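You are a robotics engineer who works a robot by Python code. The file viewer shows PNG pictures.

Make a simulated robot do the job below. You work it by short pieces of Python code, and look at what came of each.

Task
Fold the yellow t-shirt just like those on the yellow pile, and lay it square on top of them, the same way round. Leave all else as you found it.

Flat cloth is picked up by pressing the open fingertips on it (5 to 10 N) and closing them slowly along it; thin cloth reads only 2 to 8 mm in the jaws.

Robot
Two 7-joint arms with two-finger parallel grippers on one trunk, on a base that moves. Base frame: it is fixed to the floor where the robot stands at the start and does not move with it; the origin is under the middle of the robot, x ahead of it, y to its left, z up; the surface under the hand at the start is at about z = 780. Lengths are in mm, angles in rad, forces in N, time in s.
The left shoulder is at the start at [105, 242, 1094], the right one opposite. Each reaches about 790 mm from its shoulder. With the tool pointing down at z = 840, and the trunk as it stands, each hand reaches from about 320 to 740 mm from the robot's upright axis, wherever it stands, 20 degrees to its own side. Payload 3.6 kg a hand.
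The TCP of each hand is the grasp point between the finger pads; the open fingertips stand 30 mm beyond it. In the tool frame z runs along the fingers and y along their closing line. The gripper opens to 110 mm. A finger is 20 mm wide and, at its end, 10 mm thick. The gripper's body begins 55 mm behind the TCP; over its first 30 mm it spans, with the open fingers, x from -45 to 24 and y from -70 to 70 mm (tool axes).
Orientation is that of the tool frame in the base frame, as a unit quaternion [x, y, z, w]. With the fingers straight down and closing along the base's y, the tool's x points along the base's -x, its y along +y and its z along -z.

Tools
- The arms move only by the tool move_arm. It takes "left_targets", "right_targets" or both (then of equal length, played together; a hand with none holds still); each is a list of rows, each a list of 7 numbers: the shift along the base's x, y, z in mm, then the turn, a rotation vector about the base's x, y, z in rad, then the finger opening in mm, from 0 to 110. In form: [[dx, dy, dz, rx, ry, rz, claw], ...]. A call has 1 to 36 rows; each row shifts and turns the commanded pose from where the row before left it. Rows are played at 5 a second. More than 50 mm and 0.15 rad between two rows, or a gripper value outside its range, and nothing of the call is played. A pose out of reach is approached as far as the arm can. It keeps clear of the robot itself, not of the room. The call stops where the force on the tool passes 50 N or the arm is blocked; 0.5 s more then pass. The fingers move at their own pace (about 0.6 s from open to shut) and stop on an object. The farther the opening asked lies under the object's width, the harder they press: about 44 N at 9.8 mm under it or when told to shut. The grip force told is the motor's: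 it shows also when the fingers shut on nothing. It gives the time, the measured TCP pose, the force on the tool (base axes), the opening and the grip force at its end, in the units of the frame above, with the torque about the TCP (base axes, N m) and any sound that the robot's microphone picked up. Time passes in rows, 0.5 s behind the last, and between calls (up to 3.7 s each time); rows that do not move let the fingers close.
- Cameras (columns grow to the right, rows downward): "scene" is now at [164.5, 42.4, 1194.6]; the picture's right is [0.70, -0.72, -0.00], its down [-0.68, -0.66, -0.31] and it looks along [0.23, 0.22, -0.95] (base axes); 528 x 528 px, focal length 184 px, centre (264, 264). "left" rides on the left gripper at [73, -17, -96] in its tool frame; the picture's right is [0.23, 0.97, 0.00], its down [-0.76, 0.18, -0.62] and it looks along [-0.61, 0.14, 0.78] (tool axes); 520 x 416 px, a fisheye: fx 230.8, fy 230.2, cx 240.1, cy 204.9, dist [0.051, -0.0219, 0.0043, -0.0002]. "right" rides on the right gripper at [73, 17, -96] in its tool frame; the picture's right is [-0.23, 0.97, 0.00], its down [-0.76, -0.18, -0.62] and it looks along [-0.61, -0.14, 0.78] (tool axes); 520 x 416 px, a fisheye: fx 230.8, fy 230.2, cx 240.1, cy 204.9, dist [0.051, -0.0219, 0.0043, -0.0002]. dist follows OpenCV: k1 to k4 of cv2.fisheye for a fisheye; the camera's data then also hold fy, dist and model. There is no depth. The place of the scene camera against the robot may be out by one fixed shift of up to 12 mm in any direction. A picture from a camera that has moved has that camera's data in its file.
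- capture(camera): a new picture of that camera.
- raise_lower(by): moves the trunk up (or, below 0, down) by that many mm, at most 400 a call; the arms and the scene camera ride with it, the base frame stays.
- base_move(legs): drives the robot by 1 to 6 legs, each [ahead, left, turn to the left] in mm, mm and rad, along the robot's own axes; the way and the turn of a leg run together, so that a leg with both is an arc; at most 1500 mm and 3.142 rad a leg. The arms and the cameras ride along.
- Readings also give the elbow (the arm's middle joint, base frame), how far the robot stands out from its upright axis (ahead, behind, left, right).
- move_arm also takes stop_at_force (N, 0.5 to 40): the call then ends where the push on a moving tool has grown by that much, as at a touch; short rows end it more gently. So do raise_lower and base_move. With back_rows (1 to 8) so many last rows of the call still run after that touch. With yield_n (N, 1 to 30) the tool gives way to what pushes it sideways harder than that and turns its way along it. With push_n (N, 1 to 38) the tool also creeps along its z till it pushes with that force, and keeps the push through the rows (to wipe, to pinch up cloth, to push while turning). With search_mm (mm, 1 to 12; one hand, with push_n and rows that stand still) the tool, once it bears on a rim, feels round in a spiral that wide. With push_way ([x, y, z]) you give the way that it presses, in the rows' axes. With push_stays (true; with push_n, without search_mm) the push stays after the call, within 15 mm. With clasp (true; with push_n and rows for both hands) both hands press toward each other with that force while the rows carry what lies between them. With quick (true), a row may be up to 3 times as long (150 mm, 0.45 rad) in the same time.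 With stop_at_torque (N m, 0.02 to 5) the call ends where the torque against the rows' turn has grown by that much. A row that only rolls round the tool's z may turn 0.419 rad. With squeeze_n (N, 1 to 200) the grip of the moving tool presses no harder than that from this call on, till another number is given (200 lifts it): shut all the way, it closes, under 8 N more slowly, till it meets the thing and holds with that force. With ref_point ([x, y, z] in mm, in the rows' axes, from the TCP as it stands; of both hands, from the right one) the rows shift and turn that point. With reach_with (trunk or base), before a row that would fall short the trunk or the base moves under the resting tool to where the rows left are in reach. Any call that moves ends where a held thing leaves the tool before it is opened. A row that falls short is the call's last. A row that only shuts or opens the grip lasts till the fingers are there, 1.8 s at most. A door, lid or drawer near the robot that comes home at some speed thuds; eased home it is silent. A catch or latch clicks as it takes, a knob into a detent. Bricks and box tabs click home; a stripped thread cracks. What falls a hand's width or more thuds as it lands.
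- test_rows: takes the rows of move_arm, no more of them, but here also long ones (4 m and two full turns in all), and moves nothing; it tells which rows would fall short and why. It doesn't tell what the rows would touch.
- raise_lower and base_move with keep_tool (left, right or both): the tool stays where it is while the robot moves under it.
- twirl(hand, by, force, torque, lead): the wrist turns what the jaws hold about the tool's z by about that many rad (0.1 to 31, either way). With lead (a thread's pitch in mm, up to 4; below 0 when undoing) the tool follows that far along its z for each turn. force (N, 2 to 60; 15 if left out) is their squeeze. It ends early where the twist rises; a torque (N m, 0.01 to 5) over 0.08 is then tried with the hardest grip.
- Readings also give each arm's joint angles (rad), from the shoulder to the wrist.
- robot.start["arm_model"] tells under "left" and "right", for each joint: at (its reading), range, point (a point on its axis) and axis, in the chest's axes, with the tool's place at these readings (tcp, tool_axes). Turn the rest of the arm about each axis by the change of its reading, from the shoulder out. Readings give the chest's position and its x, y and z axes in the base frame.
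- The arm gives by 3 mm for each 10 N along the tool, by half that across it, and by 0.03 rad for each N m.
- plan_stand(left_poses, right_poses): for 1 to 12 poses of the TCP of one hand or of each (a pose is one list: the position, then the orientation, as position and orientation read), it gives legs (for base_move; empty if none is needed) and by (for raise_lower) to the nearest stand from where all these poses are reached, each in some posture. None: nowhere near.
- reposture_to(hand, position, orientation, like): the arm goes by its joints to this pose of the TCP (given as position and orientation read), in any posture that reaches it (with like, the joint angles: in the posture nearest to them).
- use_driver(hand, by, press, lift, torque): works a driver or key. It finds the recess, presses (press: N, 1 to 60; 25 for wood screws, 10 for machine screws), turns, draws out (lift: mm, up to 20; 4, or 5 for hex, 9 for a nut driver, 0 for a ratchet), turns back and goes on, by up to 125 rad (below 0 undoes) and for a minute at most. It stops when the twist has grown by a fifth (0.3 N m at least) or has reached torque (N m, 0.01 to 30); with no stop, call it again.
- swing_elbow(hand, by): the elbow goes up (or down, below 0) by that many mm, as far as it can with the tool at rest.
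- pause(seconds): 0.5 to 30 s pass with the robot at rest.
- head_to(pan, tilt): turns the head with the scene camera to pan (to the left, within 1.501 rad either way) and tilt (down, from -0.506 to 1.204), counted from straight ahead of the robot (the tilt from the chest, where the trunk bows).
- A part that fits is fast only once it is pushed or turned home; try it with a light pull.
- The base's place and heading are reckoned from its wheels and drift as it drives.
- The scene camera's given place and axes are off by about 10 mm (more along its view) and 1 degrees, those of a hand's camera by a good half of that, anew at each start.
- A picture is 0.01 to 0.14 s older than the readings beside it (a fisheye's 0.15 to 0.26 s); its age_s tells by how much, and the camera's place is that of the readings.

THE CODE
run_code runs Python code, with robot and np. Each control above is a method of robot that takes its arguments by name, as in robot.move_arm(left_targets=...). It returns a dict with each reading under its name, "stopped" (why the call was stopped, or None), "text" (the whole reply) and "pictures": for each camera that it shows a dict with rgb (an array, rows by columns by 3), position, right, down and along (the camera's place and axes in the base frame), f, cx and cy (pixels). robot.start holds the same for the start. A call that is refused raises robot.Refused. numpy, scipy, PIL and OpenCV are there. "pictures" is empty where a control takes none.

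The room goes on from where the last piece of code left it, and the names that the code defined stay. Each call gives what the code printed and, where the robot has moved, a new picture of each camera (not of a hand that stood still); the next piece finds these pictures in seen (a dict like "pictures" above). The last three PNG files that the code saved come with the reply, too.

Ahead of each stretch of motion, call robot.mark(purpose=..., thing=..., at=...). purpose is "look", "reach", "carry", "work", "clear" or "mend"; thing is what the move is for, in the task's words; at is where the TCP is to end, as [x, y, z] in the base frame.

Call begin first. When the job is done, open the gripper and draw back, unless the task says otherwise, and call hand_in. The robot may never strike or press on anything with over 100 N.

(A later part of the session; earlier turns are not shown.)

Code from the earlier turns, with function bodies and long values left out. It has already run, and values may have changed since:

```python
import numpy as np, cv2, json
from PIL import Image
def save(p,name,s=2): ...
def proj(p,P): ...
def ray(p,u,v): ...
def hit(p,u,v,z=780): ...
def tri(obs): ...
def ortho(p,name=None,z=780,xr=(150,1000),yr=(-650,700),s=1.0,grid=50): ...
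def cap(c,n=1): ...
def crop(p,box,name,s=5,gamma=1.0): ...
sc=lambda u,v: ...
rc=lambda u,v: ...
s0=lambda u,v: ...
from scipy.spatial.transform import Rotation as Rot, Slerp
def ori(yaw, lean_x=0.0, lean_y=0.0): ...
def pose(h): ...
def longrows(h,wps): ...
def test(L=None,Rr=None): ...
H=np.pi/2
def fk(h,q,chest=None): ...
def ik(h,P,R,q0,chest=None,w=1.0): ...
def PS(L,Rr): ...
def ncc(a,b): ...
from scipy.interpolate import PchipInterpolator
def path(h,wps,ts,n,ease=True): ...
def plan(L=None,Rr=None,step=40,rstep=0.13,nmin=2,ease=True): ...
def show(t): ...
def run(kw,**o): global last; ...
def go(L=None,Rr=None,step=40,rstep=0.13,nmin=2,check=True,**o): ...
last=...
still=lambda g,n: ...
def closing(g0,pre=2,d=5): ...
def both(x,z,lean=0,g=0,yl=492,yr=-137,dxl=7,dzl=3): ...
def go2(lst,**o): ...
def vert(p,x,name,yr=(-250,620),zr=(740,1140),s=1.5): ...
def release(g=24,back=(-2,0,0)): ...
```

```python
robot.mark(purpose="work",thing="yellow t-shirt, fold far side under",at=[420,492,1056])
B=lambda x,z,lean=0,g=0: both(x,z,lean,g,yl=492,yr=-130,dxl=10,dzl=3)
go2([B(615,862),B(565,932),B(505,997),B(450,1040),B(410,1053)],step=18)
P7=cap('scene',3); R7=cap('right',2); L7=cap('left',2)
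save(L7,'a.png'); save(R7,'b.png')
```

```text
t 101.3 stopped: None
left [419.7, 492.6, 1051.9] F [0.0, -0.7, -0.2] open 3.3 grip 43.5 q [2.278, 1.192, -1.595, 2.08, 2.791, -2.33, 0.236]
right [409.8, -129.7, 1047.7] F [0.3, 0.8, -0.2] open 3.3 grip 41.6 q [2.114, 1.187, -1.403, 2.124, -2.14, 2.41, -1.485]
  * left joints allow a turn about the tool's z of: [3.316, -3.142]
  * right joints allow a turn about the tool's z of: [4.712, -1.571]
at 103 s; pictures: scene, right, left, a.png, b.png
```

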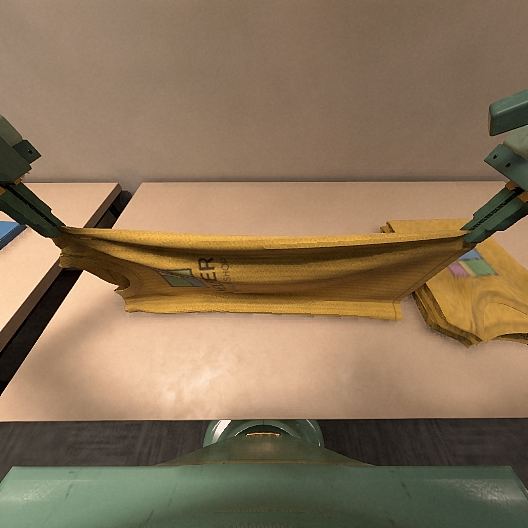

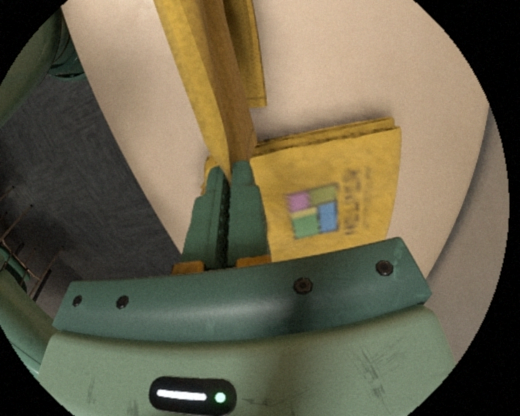

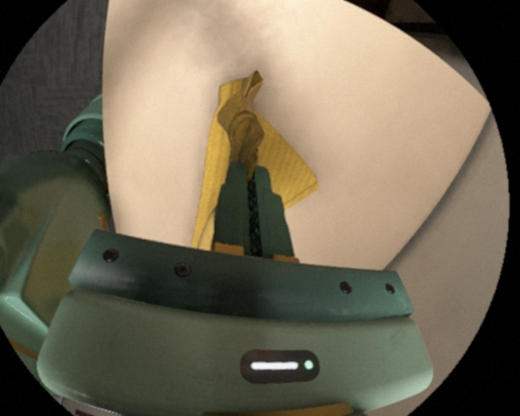

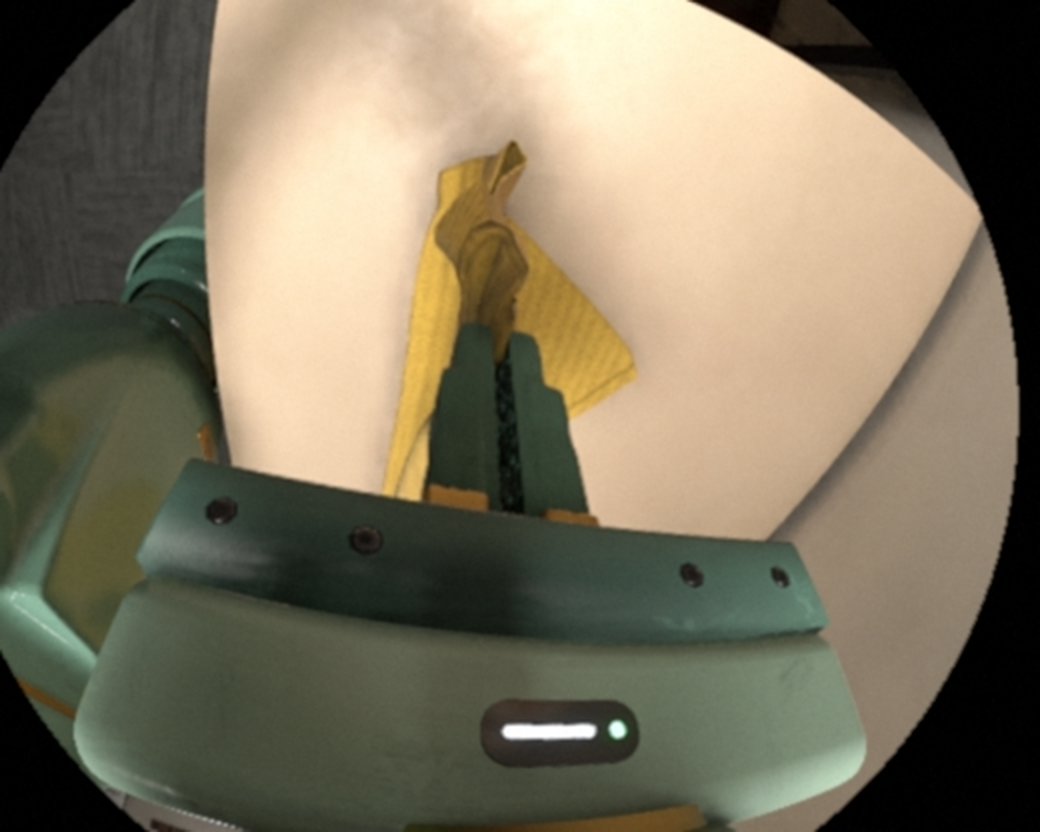

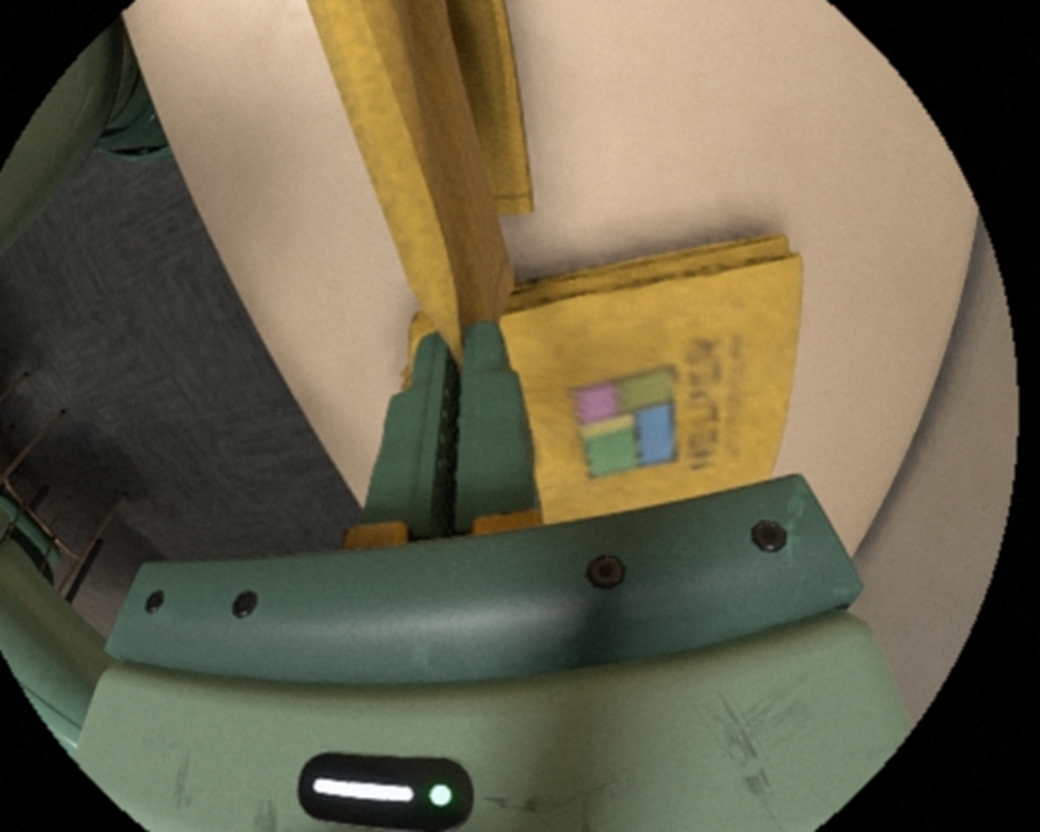

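```python
a=ortho(L7,z=783,xr=(300,700),yr=(150,620),s=2); b=ortho(R7,z=783,xr=(300,700),yr=(-250,100),s=2)
Image.fromarray(np.hstack([a,b])).save('b.png')
ortho(P7,'a.png',z=787)
crop(L7,(180,55,340,260),'c.png',5,0.8)
```

```text
at 103 s; pictures: b.png, a.png, c.png
```

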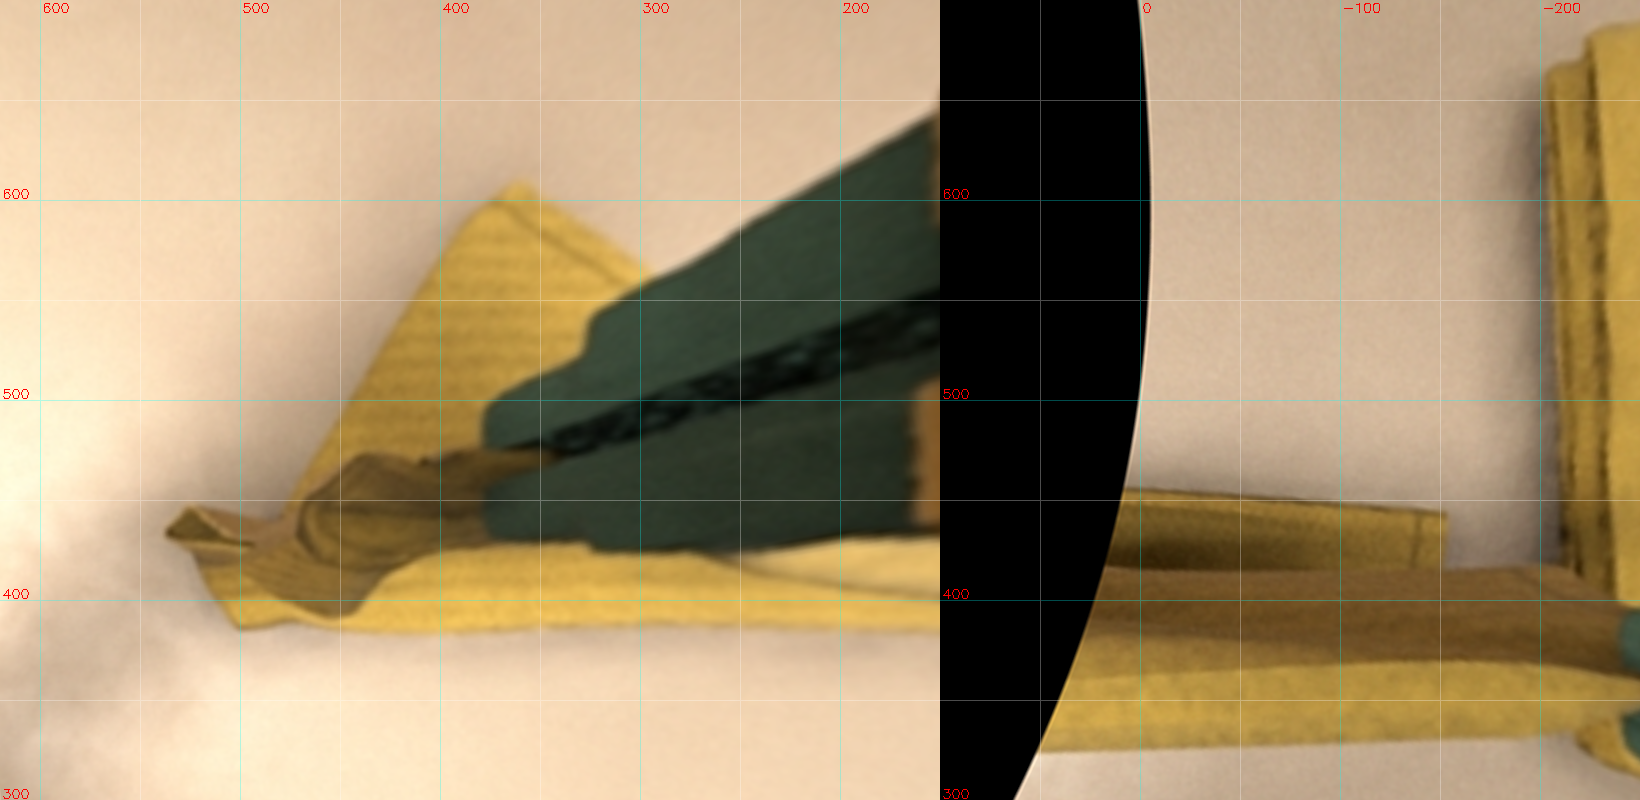

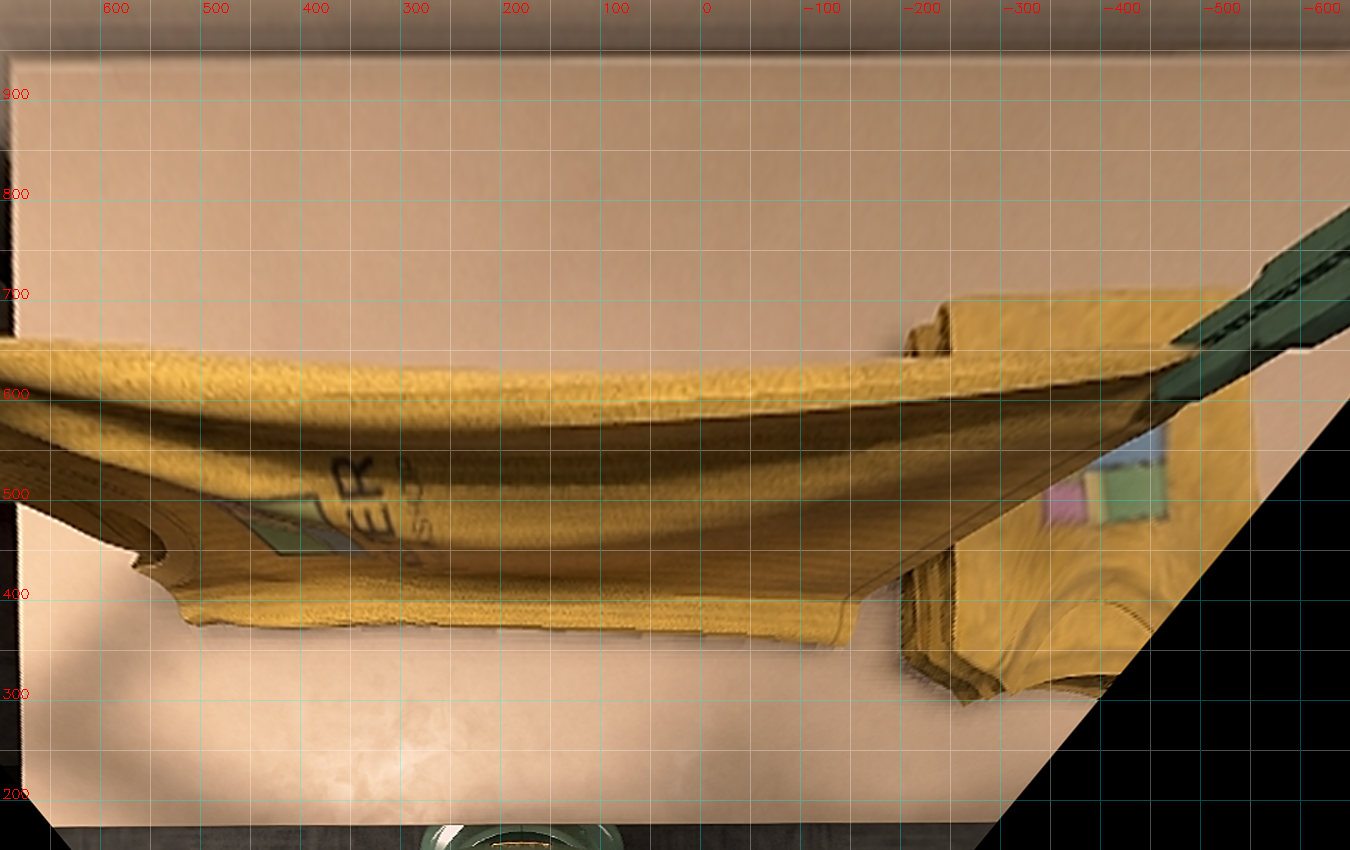

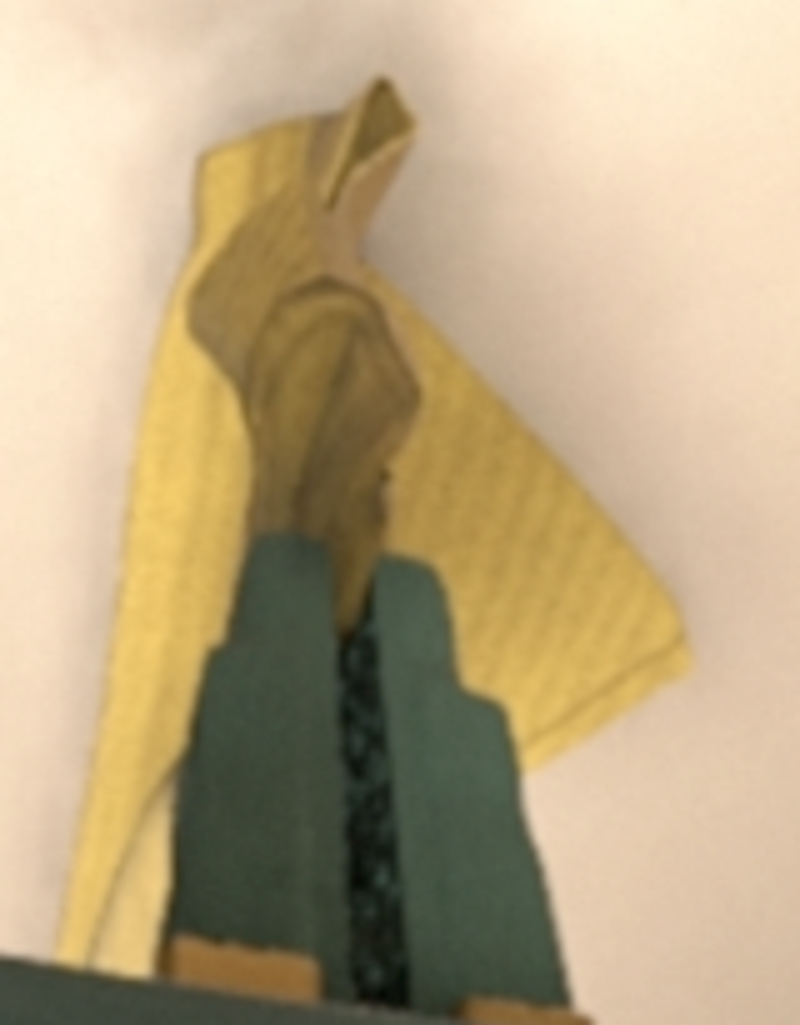

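```python
robot.mark(purpose="work",thing="yellow t-shirt, fold far side under",at=[639,492,826])
B=lambda x,z,lean=0,g=0,d=10: both(x,z,lean,g,yl=492,yr=-130,dxl=d,dzl=3)
go2([B(395,1062),B(394,1040),B(505,908,0.1,0,14),B(578,844,0.2,0,17),B(620,823,0.25,0,19)],step=16)
P8=cap('scene',3); ortho(P8,'a.png',z=790)
```

```text
t 108.4 stopped: None
left [639.6, 491.4, 825.9] F [-0.7, -0.6, 0.7] open 3.3 grip 43.8 q [1.665, 0.415, -1.548, 0.609, 2.278, -2.082, -0.672]
right [620.1, -130.7, 823.1] F [0.0, 0.0, 0.0] open 3.3 grip 41.6 q [1.693, 0.52, -1.646, 0.848, -2.145, 2.007, -1.908]
  * left joints allow a turn about the tool's z of: [2.443, -3.84]
  * right joints allow a turn about the tool's z of: [5.061, -1.047]
at 109 s; pictures: scene, right, left, a.png
```

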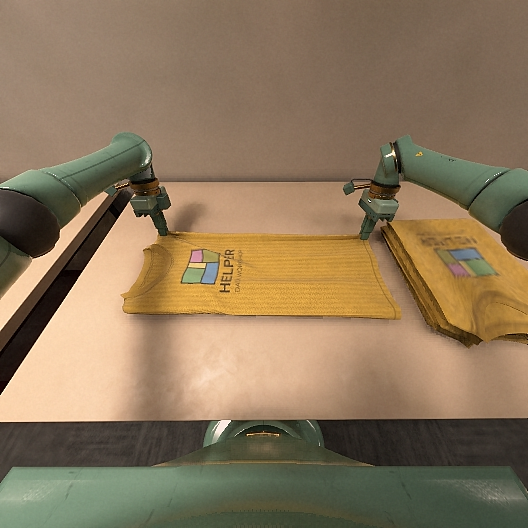

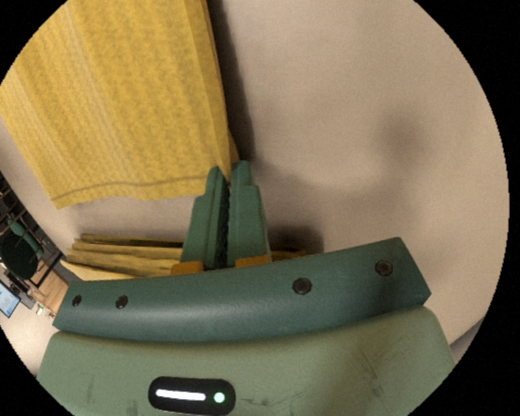

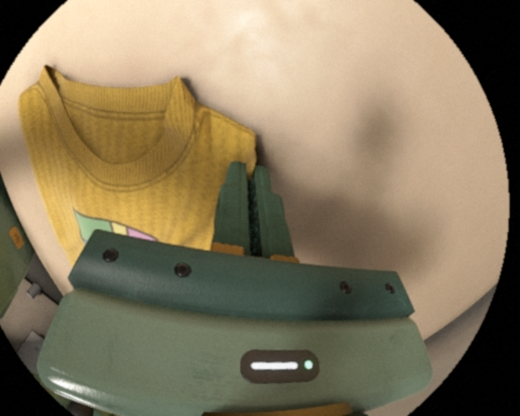

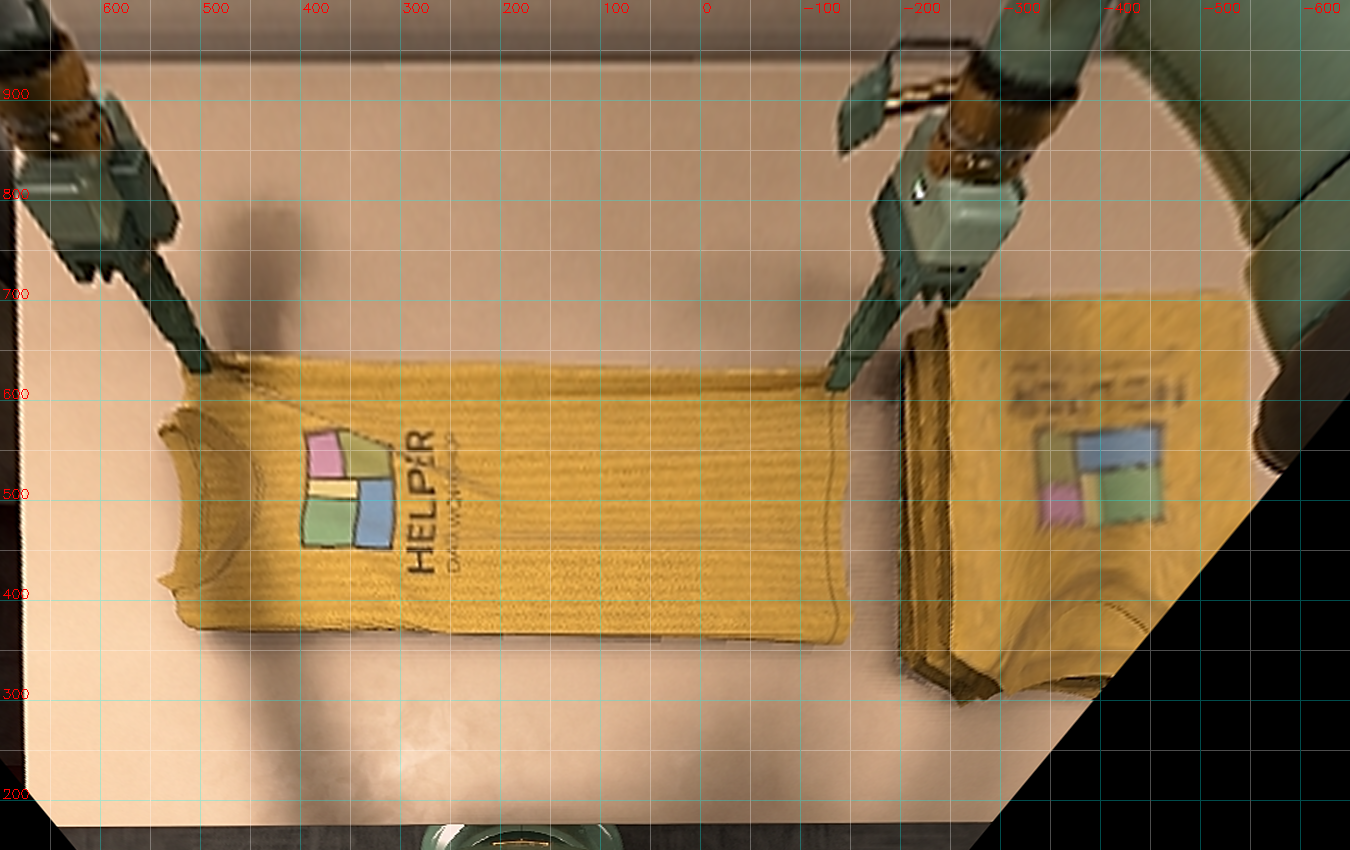

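```python
crop(P8,(110,215,270,330),'a.png',8,0.8)
L8=cap('left',3); crop(L8,(0,50,290,290),'b.png',4,0.8)
R8=cap('right',3); crop(R8,(0,0,290,240),'c.png',4,0.8)
```

```text
at 109 s; pictures: a.png, b.png, c.png
```

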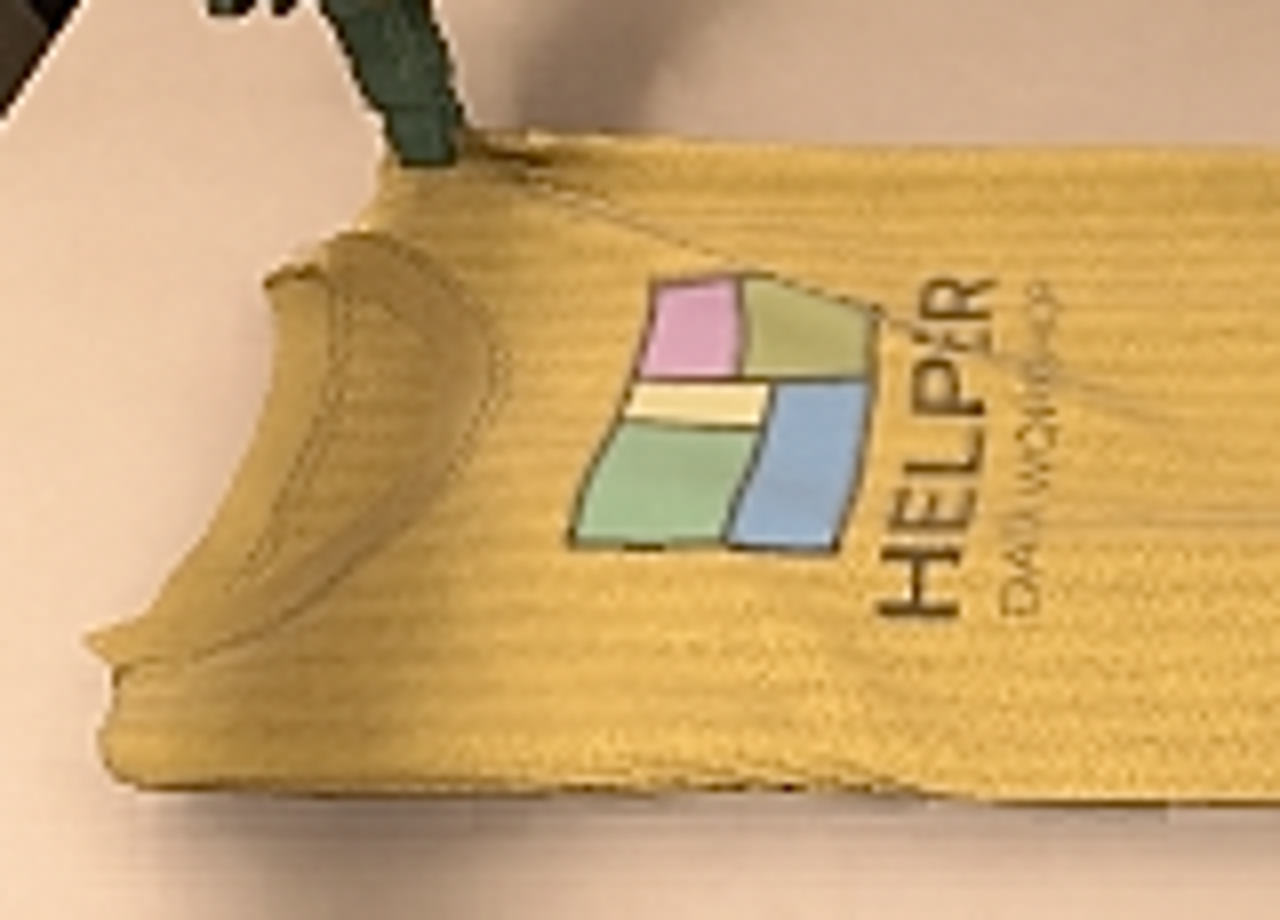

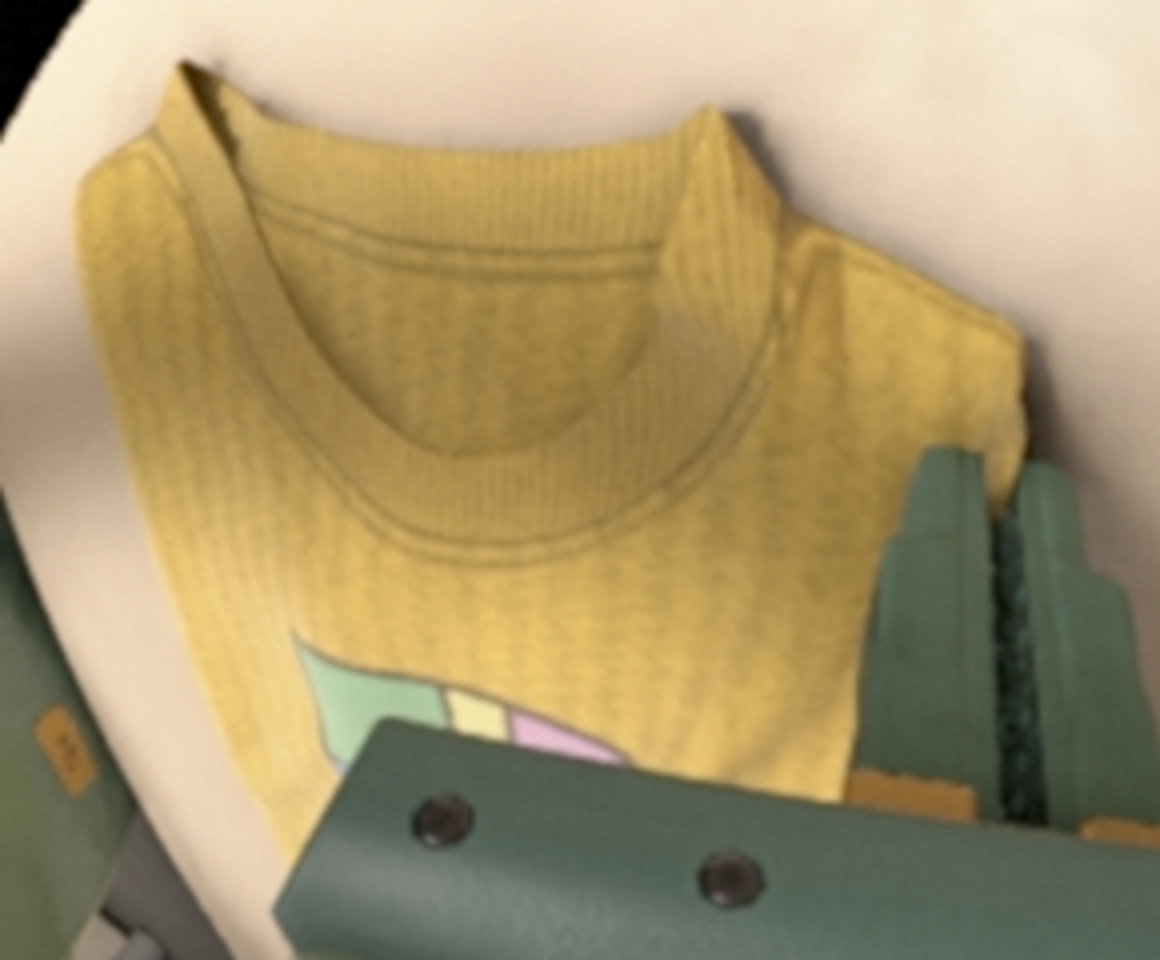

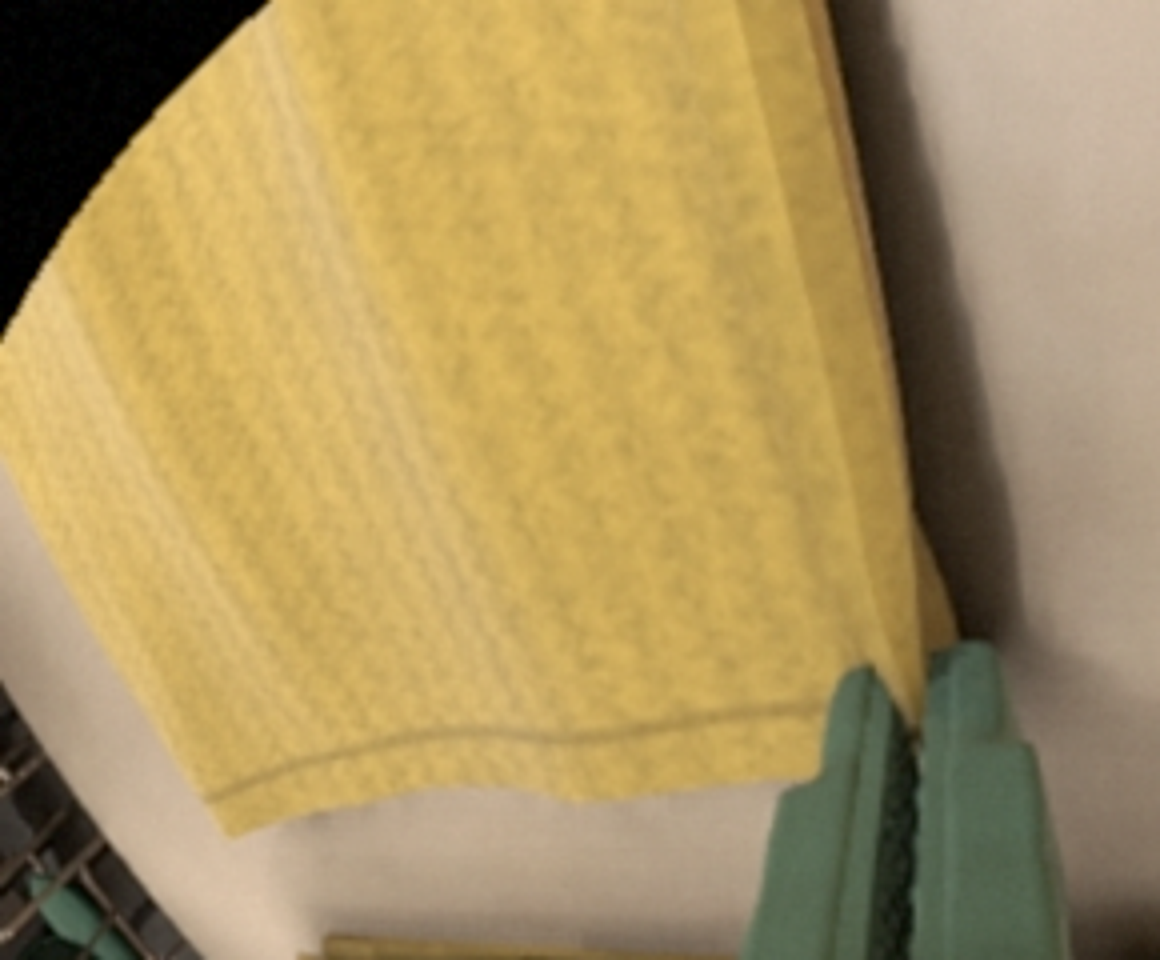

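```python
PI=np.pi
def pair(cx,cy,z,ang,lean=0,g=0,half=112,leanR=None,dl=(0,0,0)):
    # ang: turn of the pair from 'left hand far' (0) to 'left hand left' (pi/2); lean>0: wrist toward the hem side
    Rz=Rot.from_rotvec([0,0,ang]); e=Rz.apply([1,0,0]); c=np.array([cx,cy,z],float)
    O=lambda l: Rz*ori(-PI,0,-l)
    return (c+half*e+np.array(dl),O(lean),g),(c-half*e,O(lean if leanR is None else leanR),g)
def test2(lst): return test([a for a,b in lst],[b for a,b in lst])
pre=[B(625,870,0.2,30,19),pair(505,183,890,0,g=60),pair(505,183,815,0)]
print('A',test2(pre+[pair(505,183,1000,0),pair(505,183,1080,0),pair(505,183,1130,0),pair(505,183,1170,0)]))
print('B',test2(pre+[pair(505,183,1000,0),pair(490,183,1100,0.3),pair(480,183,1180,0.8),pair(460,180,1230,H),pair(340,177,1220,H),pair(305,177,1200,H),pair(480,177,1020,H),pair(645,177,868,H,0.15)]))
print('C',test2(pre+[pair(505,183,1000,0),pair(490,183,1100,0.3,-0.3,leanR=0),pair(480,183,1180,0.8,-0.4,leanR=-0.2),pair(460,180,1230,H,-0.4),pair(340,177,1220,H,-0.3),pair(305,177,1200,H,-0.2),pair(480,177,1020,H),pair(645,177,868,H,0.15)]))
```

```text
A left hand would fall short: row 6, 7 (row 6: the arm is stretched; short by 6.0 mm and 0.0 rad; no clear posture reaches the last pose from here; it does with the base 100.0 mm ahead and 0.0 to the left; it does with the tool turned by [0.0, -0.524, 0.0] rad about the base axes; with reach_with the robot looks for a place from which the rows are in reach)
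B left hand would fall short: row 6, 7, 8, 9, 10 (row 6: joint 5 at its end (1 is at the shoulder); short by 34.0 mm and 0.157 rad; another posture of the arm reaches the last pose; with reach_with the robot looks for a place from which the rows are in reach)
C left hand would fall short: row 8, 9, 10 (row 8: joint 5 at its end (1 is at the shoulder); short by 62.0 mm and 0.052 rad; another posture of the arm reaches the last pose; with reach_with the robot looks for a place from which the rows are in reach)
at 109 s; pictures: scene
```

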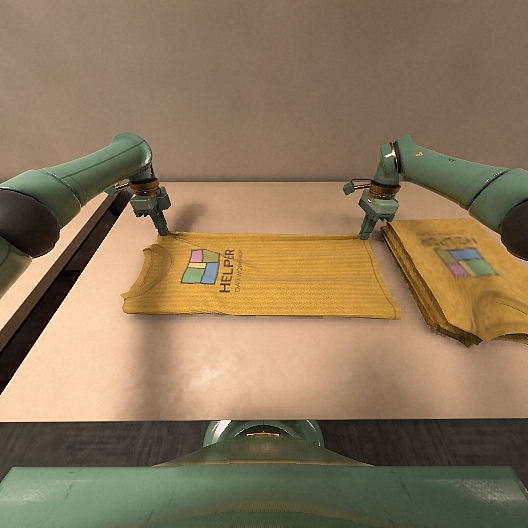

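```python
robot.mark(purpose="clear",thing="yellow t-shirt",at=[648,492,855])
run(dict(left_targets=[[6,0,0,0,0,0,0]]+release(24,(1,0)),right_targets=[[3,0,0,0,0,0,0]]+release(24,(2,0))))
robot.mark(purpose="reach",thing="yellow t-shirt, cross fold line",at=[622,183,885])
O2=ori(-PI)
go([((635,440,895),ori(-H-0.25,0.15),35),((622,183,885),O2,60)],[((590,-85,895),ori(-H-0.25,0.15),35),((398,183,885),O2,60)],step=35)
P9=cap('scene',3); R9=cap('right',2); L9=cap('left',2)
ortho(P9,'a.png',z=790)
a=ortho(L9,z=790,xr=(300,720),yr=(-20,400),s=1.8); b=ortho(R9,z=790,xr=(300,720),yr=(-20,400),s=1.8)
Image.fromarray(np.hstack([a,b])).save('b.png')
```

```text
t 110.0 stopped: None
left [647.0, 492.6, 853.1] F [-0.5, 0.4, 0.0] open 24.4 grip 0.1 q [1.709, 0.379, -1.527, 0.529, 2.307, -2.164, -0.665]
right [627.2, -130.5, 851.3] F [0.0, -0.2, 0.3] open 24.4 grip 0.0 q [1.754, 0.503, -1.674, 0.815, -2.14, 2.065, -1.957]
  * left joints allow a turn about the tool's z of: [2.443, -3.84]
  * right joints allow a turn about the tool's z of: [5.236, -1.047]
t 113.4 stopped: None
left [622.0, 182.2, 884.9] F [-0.2, 0.2, -0.3] open 58.5 grip 0.0 q [1.669, -0.016, -1.323, 0.887, 1.997, -2.054, -1.576]
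right [397.8, 183.3, 884.7] F [0.2, -0.1, 0.3] open 58.5 grip 0.0 q [1.573, 0.209, -1.398, 1.963, -2.527, 2.206, 0.93]
  * left joints allow a turn about the tool's z of: [1.396, -5.061]
  * right joints allow a turn about the tool's z of: [2.269, -4.189]
at 113 s; pictures: scene, right, left, a.png, b.png
```

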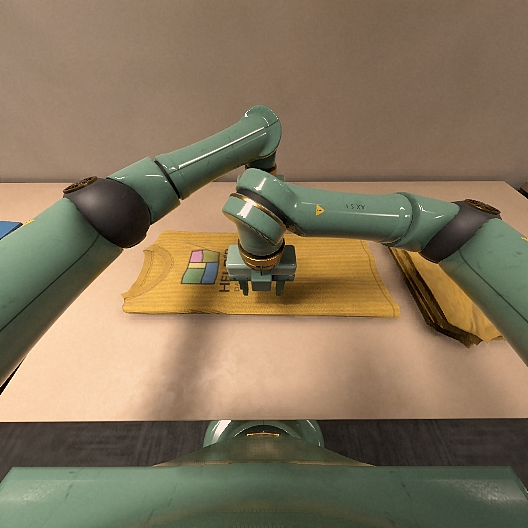

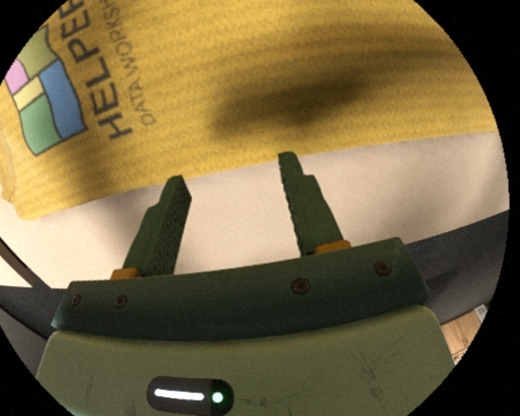

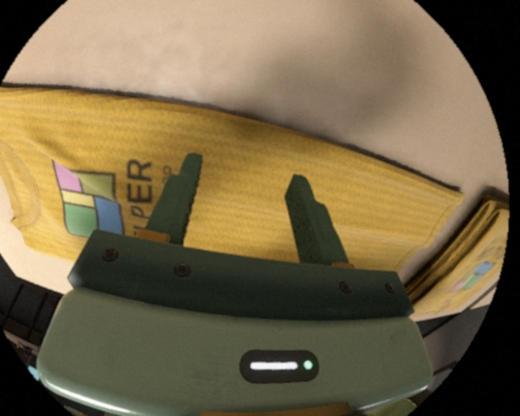

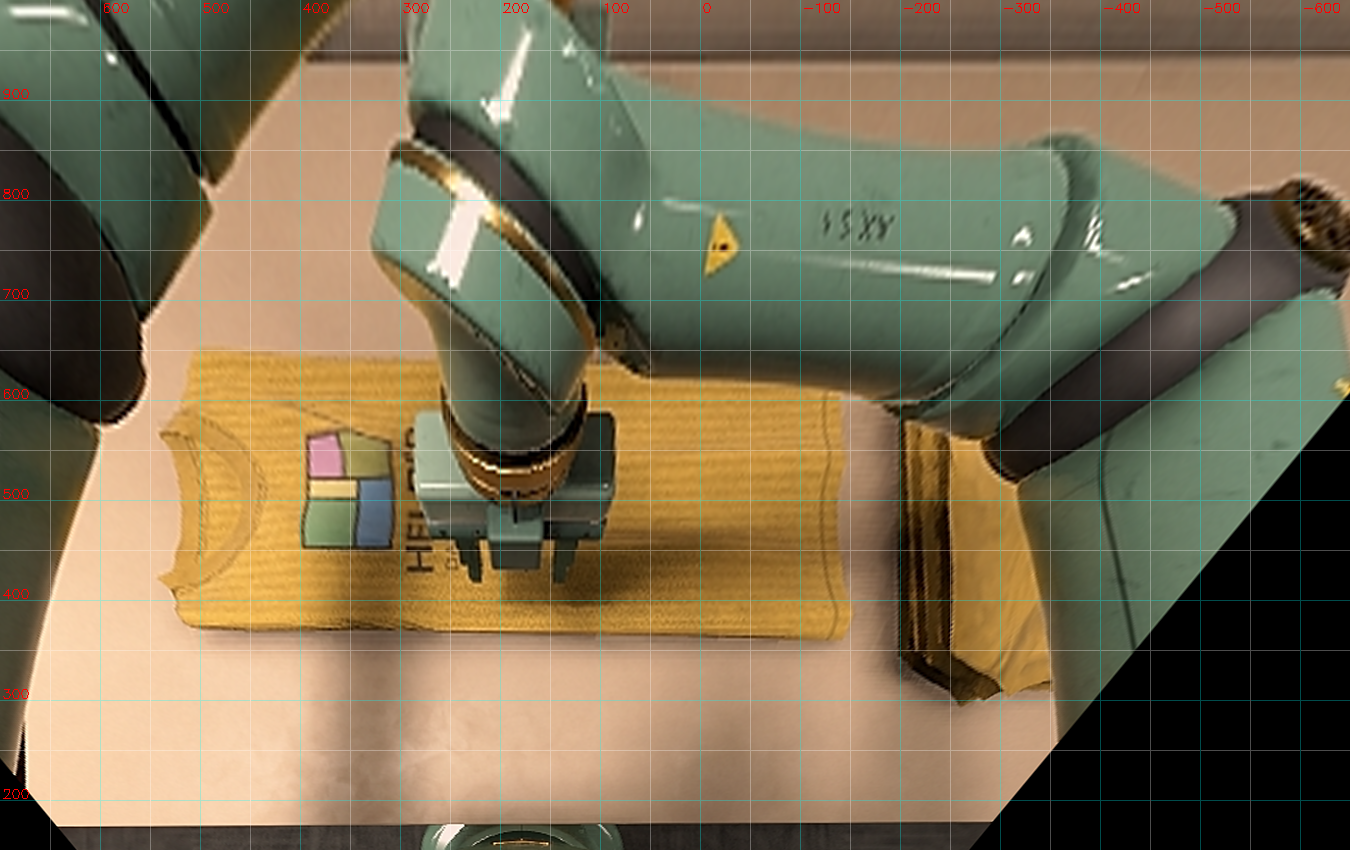

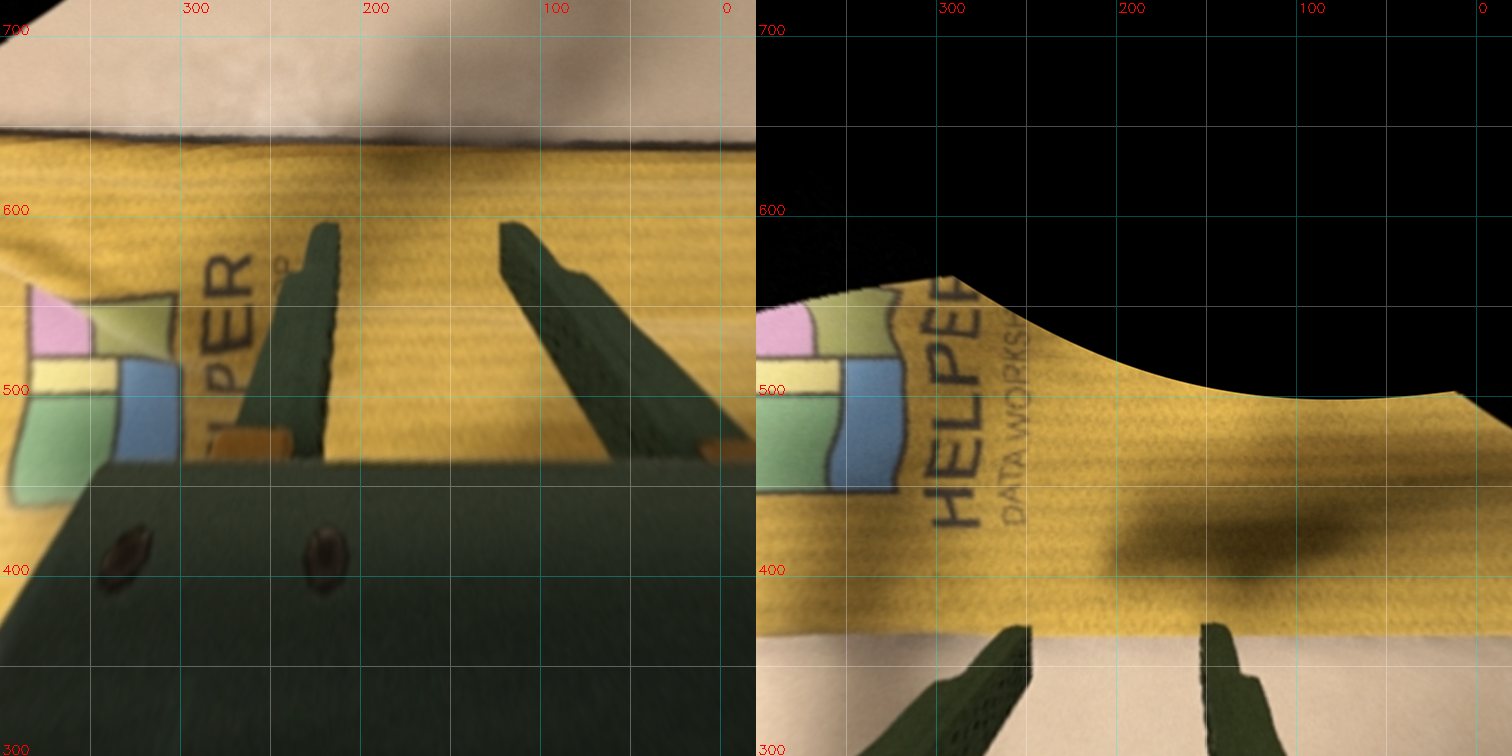

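```python
robot.mark(purpose="reach",thing="yellow t-shirt, cross fold line",at=[620,180,815])
O3=ori(-PI-0.022)
go([((620,180,822),O3,60)],[((394,185,819),O3,60)],step=20,nmin=4)
robot.mark(purpose="work",thing="yellow t-shirt, pinch cross fold line",at=[620,180,815])
run(dict(left_targets=still(60,6),right_targets=still(60,6)),push_n=8)
cl=[[0,0,0,0,0,0,g] for g in (60,53,46,39,32,25,18,12,0,0)]
if min(last['left_ft_force'][2],last['right_ft_force'][2])>3:
    run(dict(left_targets=cl,right_targets=cl),push_n=8)
```

```text
t 114.7 stopped: None
left [620.3, 180.2, 822.0] F [-0.2, 0.1, 0.0] open 58.5 grip 0.0 q [1.557, -0.037, -1.34, 0.841, 1.838, -1.911, -1.693]
right [394.2, 184.8, 818.8] F [-0.2, -0.4, 0.1] open 58.5 grip 0.1 q [1.503, 0.22, -1.546, 1.927, -2.527, 1.998, 1.052]
  * left joints allow a turn about the tool's z of: [1.222, -4.887]
  * right joints allow a turn about the tool's z of: [2.094, -4.363]
t 116.0 stopped: None
left [619.9, 179.6, 814.8] F [-1.3, 0.4, 6.1] open 58.5 grip 0.1 q [1.543, -0.045, -1.34, 0.822, 1.819, -1.892, -1.721]
right [394.3, 184.7, 812.6] F [0.0, -0.3, 7.2] open 58.5 grip 0.1 q [1.491, 0.22, -1.555, 1.918, -2.536, 1.984, 1.052]
  * left joints allow a turn about the tool's z of: [1.222, -4.887]
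  * right joints allow a turn about the tool's z of: [2.094, -4.363]
t 138.2 stopped: None
left [619.8, 179.4, 814.7] F [-0.6, 0.4, 7.7] open 7.4 grip 23.4 q [1.541, -0.047, -1.337, 0.822, 1.813, -1.897, -1.712]
right [394.5, 184.8, 812.8] F [0.0, -0.7, 6.8] open 8.1 grip 27.3 q [1.496, 0.22, -1.559, 1.918, -2.531, 1.983, 1.054]
  * left joints allow a turn about the tool's z of: [1.222, -4.887]
  * right joints allow a turn about the tool's z of: [2.094, -4.363]
at 138 s; pictures: scene, right, left
```

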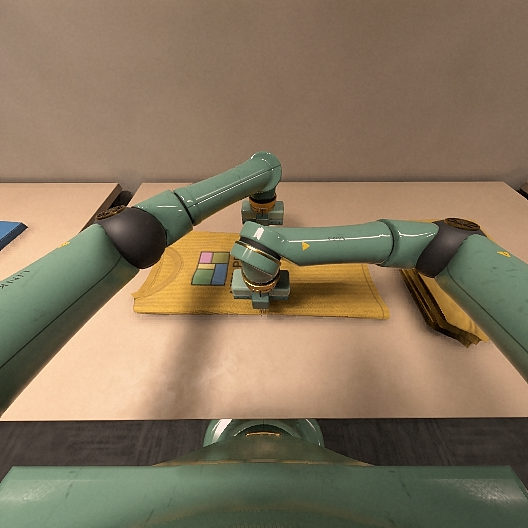

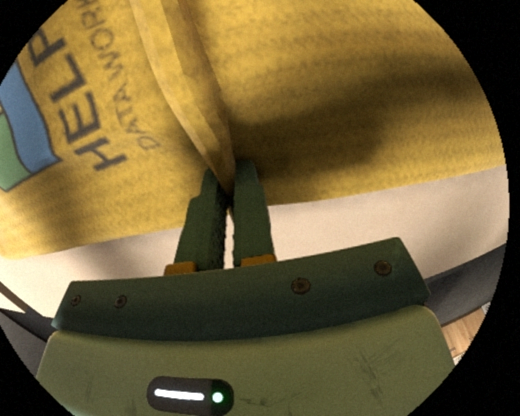

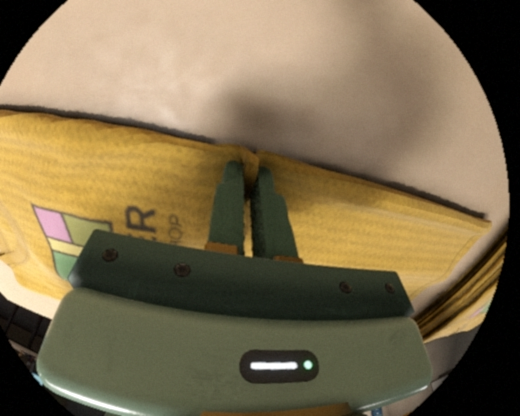

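```python
hp=lambda cx,cy,z,ang,lean=0,leanR=None: pair(cx,cy,z,ang,lean,0,113.5,leanR,(0,0,2))
a0=-0.022
seq=[hp(507,182,900,a0),hp(503,182,1020,a0,-0.1,0),hp(495,182,1120,0.1,-0.3,-0.1),hp(485,182,1190,0.55,-0.45,-0.3),hp(470,180,1228,H,-0.45)]
kw=plan([a for a,b in seq],[b for a,b in seq],step=22,rstep=0.1)
print(len(kw['left_targets']),robot.test_rows(**kw)['text'])
print(test2(seq+[hp(455,177,1200,H,-0.45),hp(600,177,1055,H,-0.2),hp(450,177,1055,H,-0.2),hp(645,177,868,H,0.15)]))
```

```text
31 every row is in reach
every row is in reach
at 138 s; pictures: scene
```

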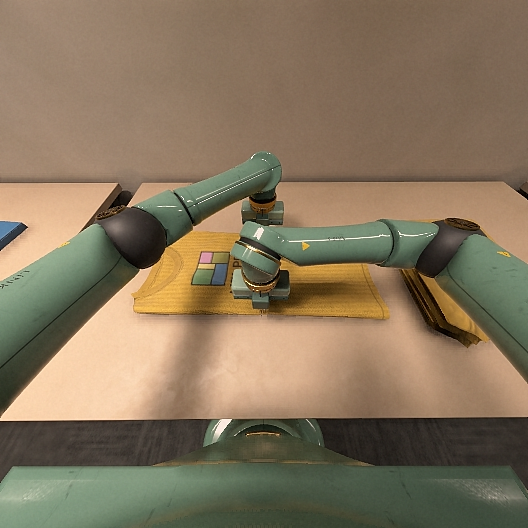

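```python
def pairplan(W,n,half=113.5,dl=(0,0,2)):
    # W rows: cx,cy,z,ang,leanL,leanR ; first row = where we are
    W=np.array(W,float); d=np.maximum(np.linalg.norm(np.diff(W[:,:3],axis=0),axis=1)/22,np.abs(np.diff(W[:,3]))/0.1)
    ts=np.r_[0,np.cumsum(d)]/d.sum(); u=np.arange(1,n+1)/n; u=np.clip(0.5*u+0.5*(3*u**2-2*u**3),0,1)
    V=PchipInterpolator(ts,W)(u)
    pts=[pair(v[0],v[1],v[2],v[3],v[4],0,half,v[5],dl) for v in V]
    return dict(left_targets=longrows('left',[a for a,b in pts]),right_targets=longrows('right',[b for a,b in pts]))
kw=pairplan([(507,182,813,a0,0,0),(507,182,900,a0,0,0),(503,182,1020,a0,-0.1,-0.03),(495,182,1120,0.1,-0.3,-0.15),(485,182,1190,0.55,-0.45,-0.35),(470,180,1228,H,-0.45,-0.45)],36)
for k,v in kw.items():
    v=np.array(v); print(np.linalg.norm(v[:,:3],axis=1).max(),np.linalg.norm(v[:,3:6],axis=1).max())
t=robot.test_rows(**kw)['text']; print(t)
if 'every row' in t:
    robot.mark(purpose="work",thing="yellow t-shirt, fold in half",at=[470,293,1230])
    run(kw)
    P10=cap('scene',2); save(P10,'a.png')
```

```text
22.684753147840585 0.12108807798901217
22.68616634480477 0.12623535366719918
every row is in reach
t 145.9 stopped: None
left [471.0, 294.9, 1225.9] F [-0.3, -0.3, -1.3] open 7.0 grip 22.1 q [2.662, 0.536, -1.606, 1.738, 2.639, -2.073, 0.349]
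right [469.7, 65.7, 1225.1] F [-0.1, 0.2, -0.2] open 7.4 grip 25.1 q [2.621, 0.517, -1.55, 1.733, -1.958, 2.119, -1.052]
  * left joints allow a turn about the tool's z of: [3.84, -2.967]
  * right joints allow a turn about the tool's z of: [4.538, -1.92]
at 147 s; pictures: scene, right, left, a.png
```

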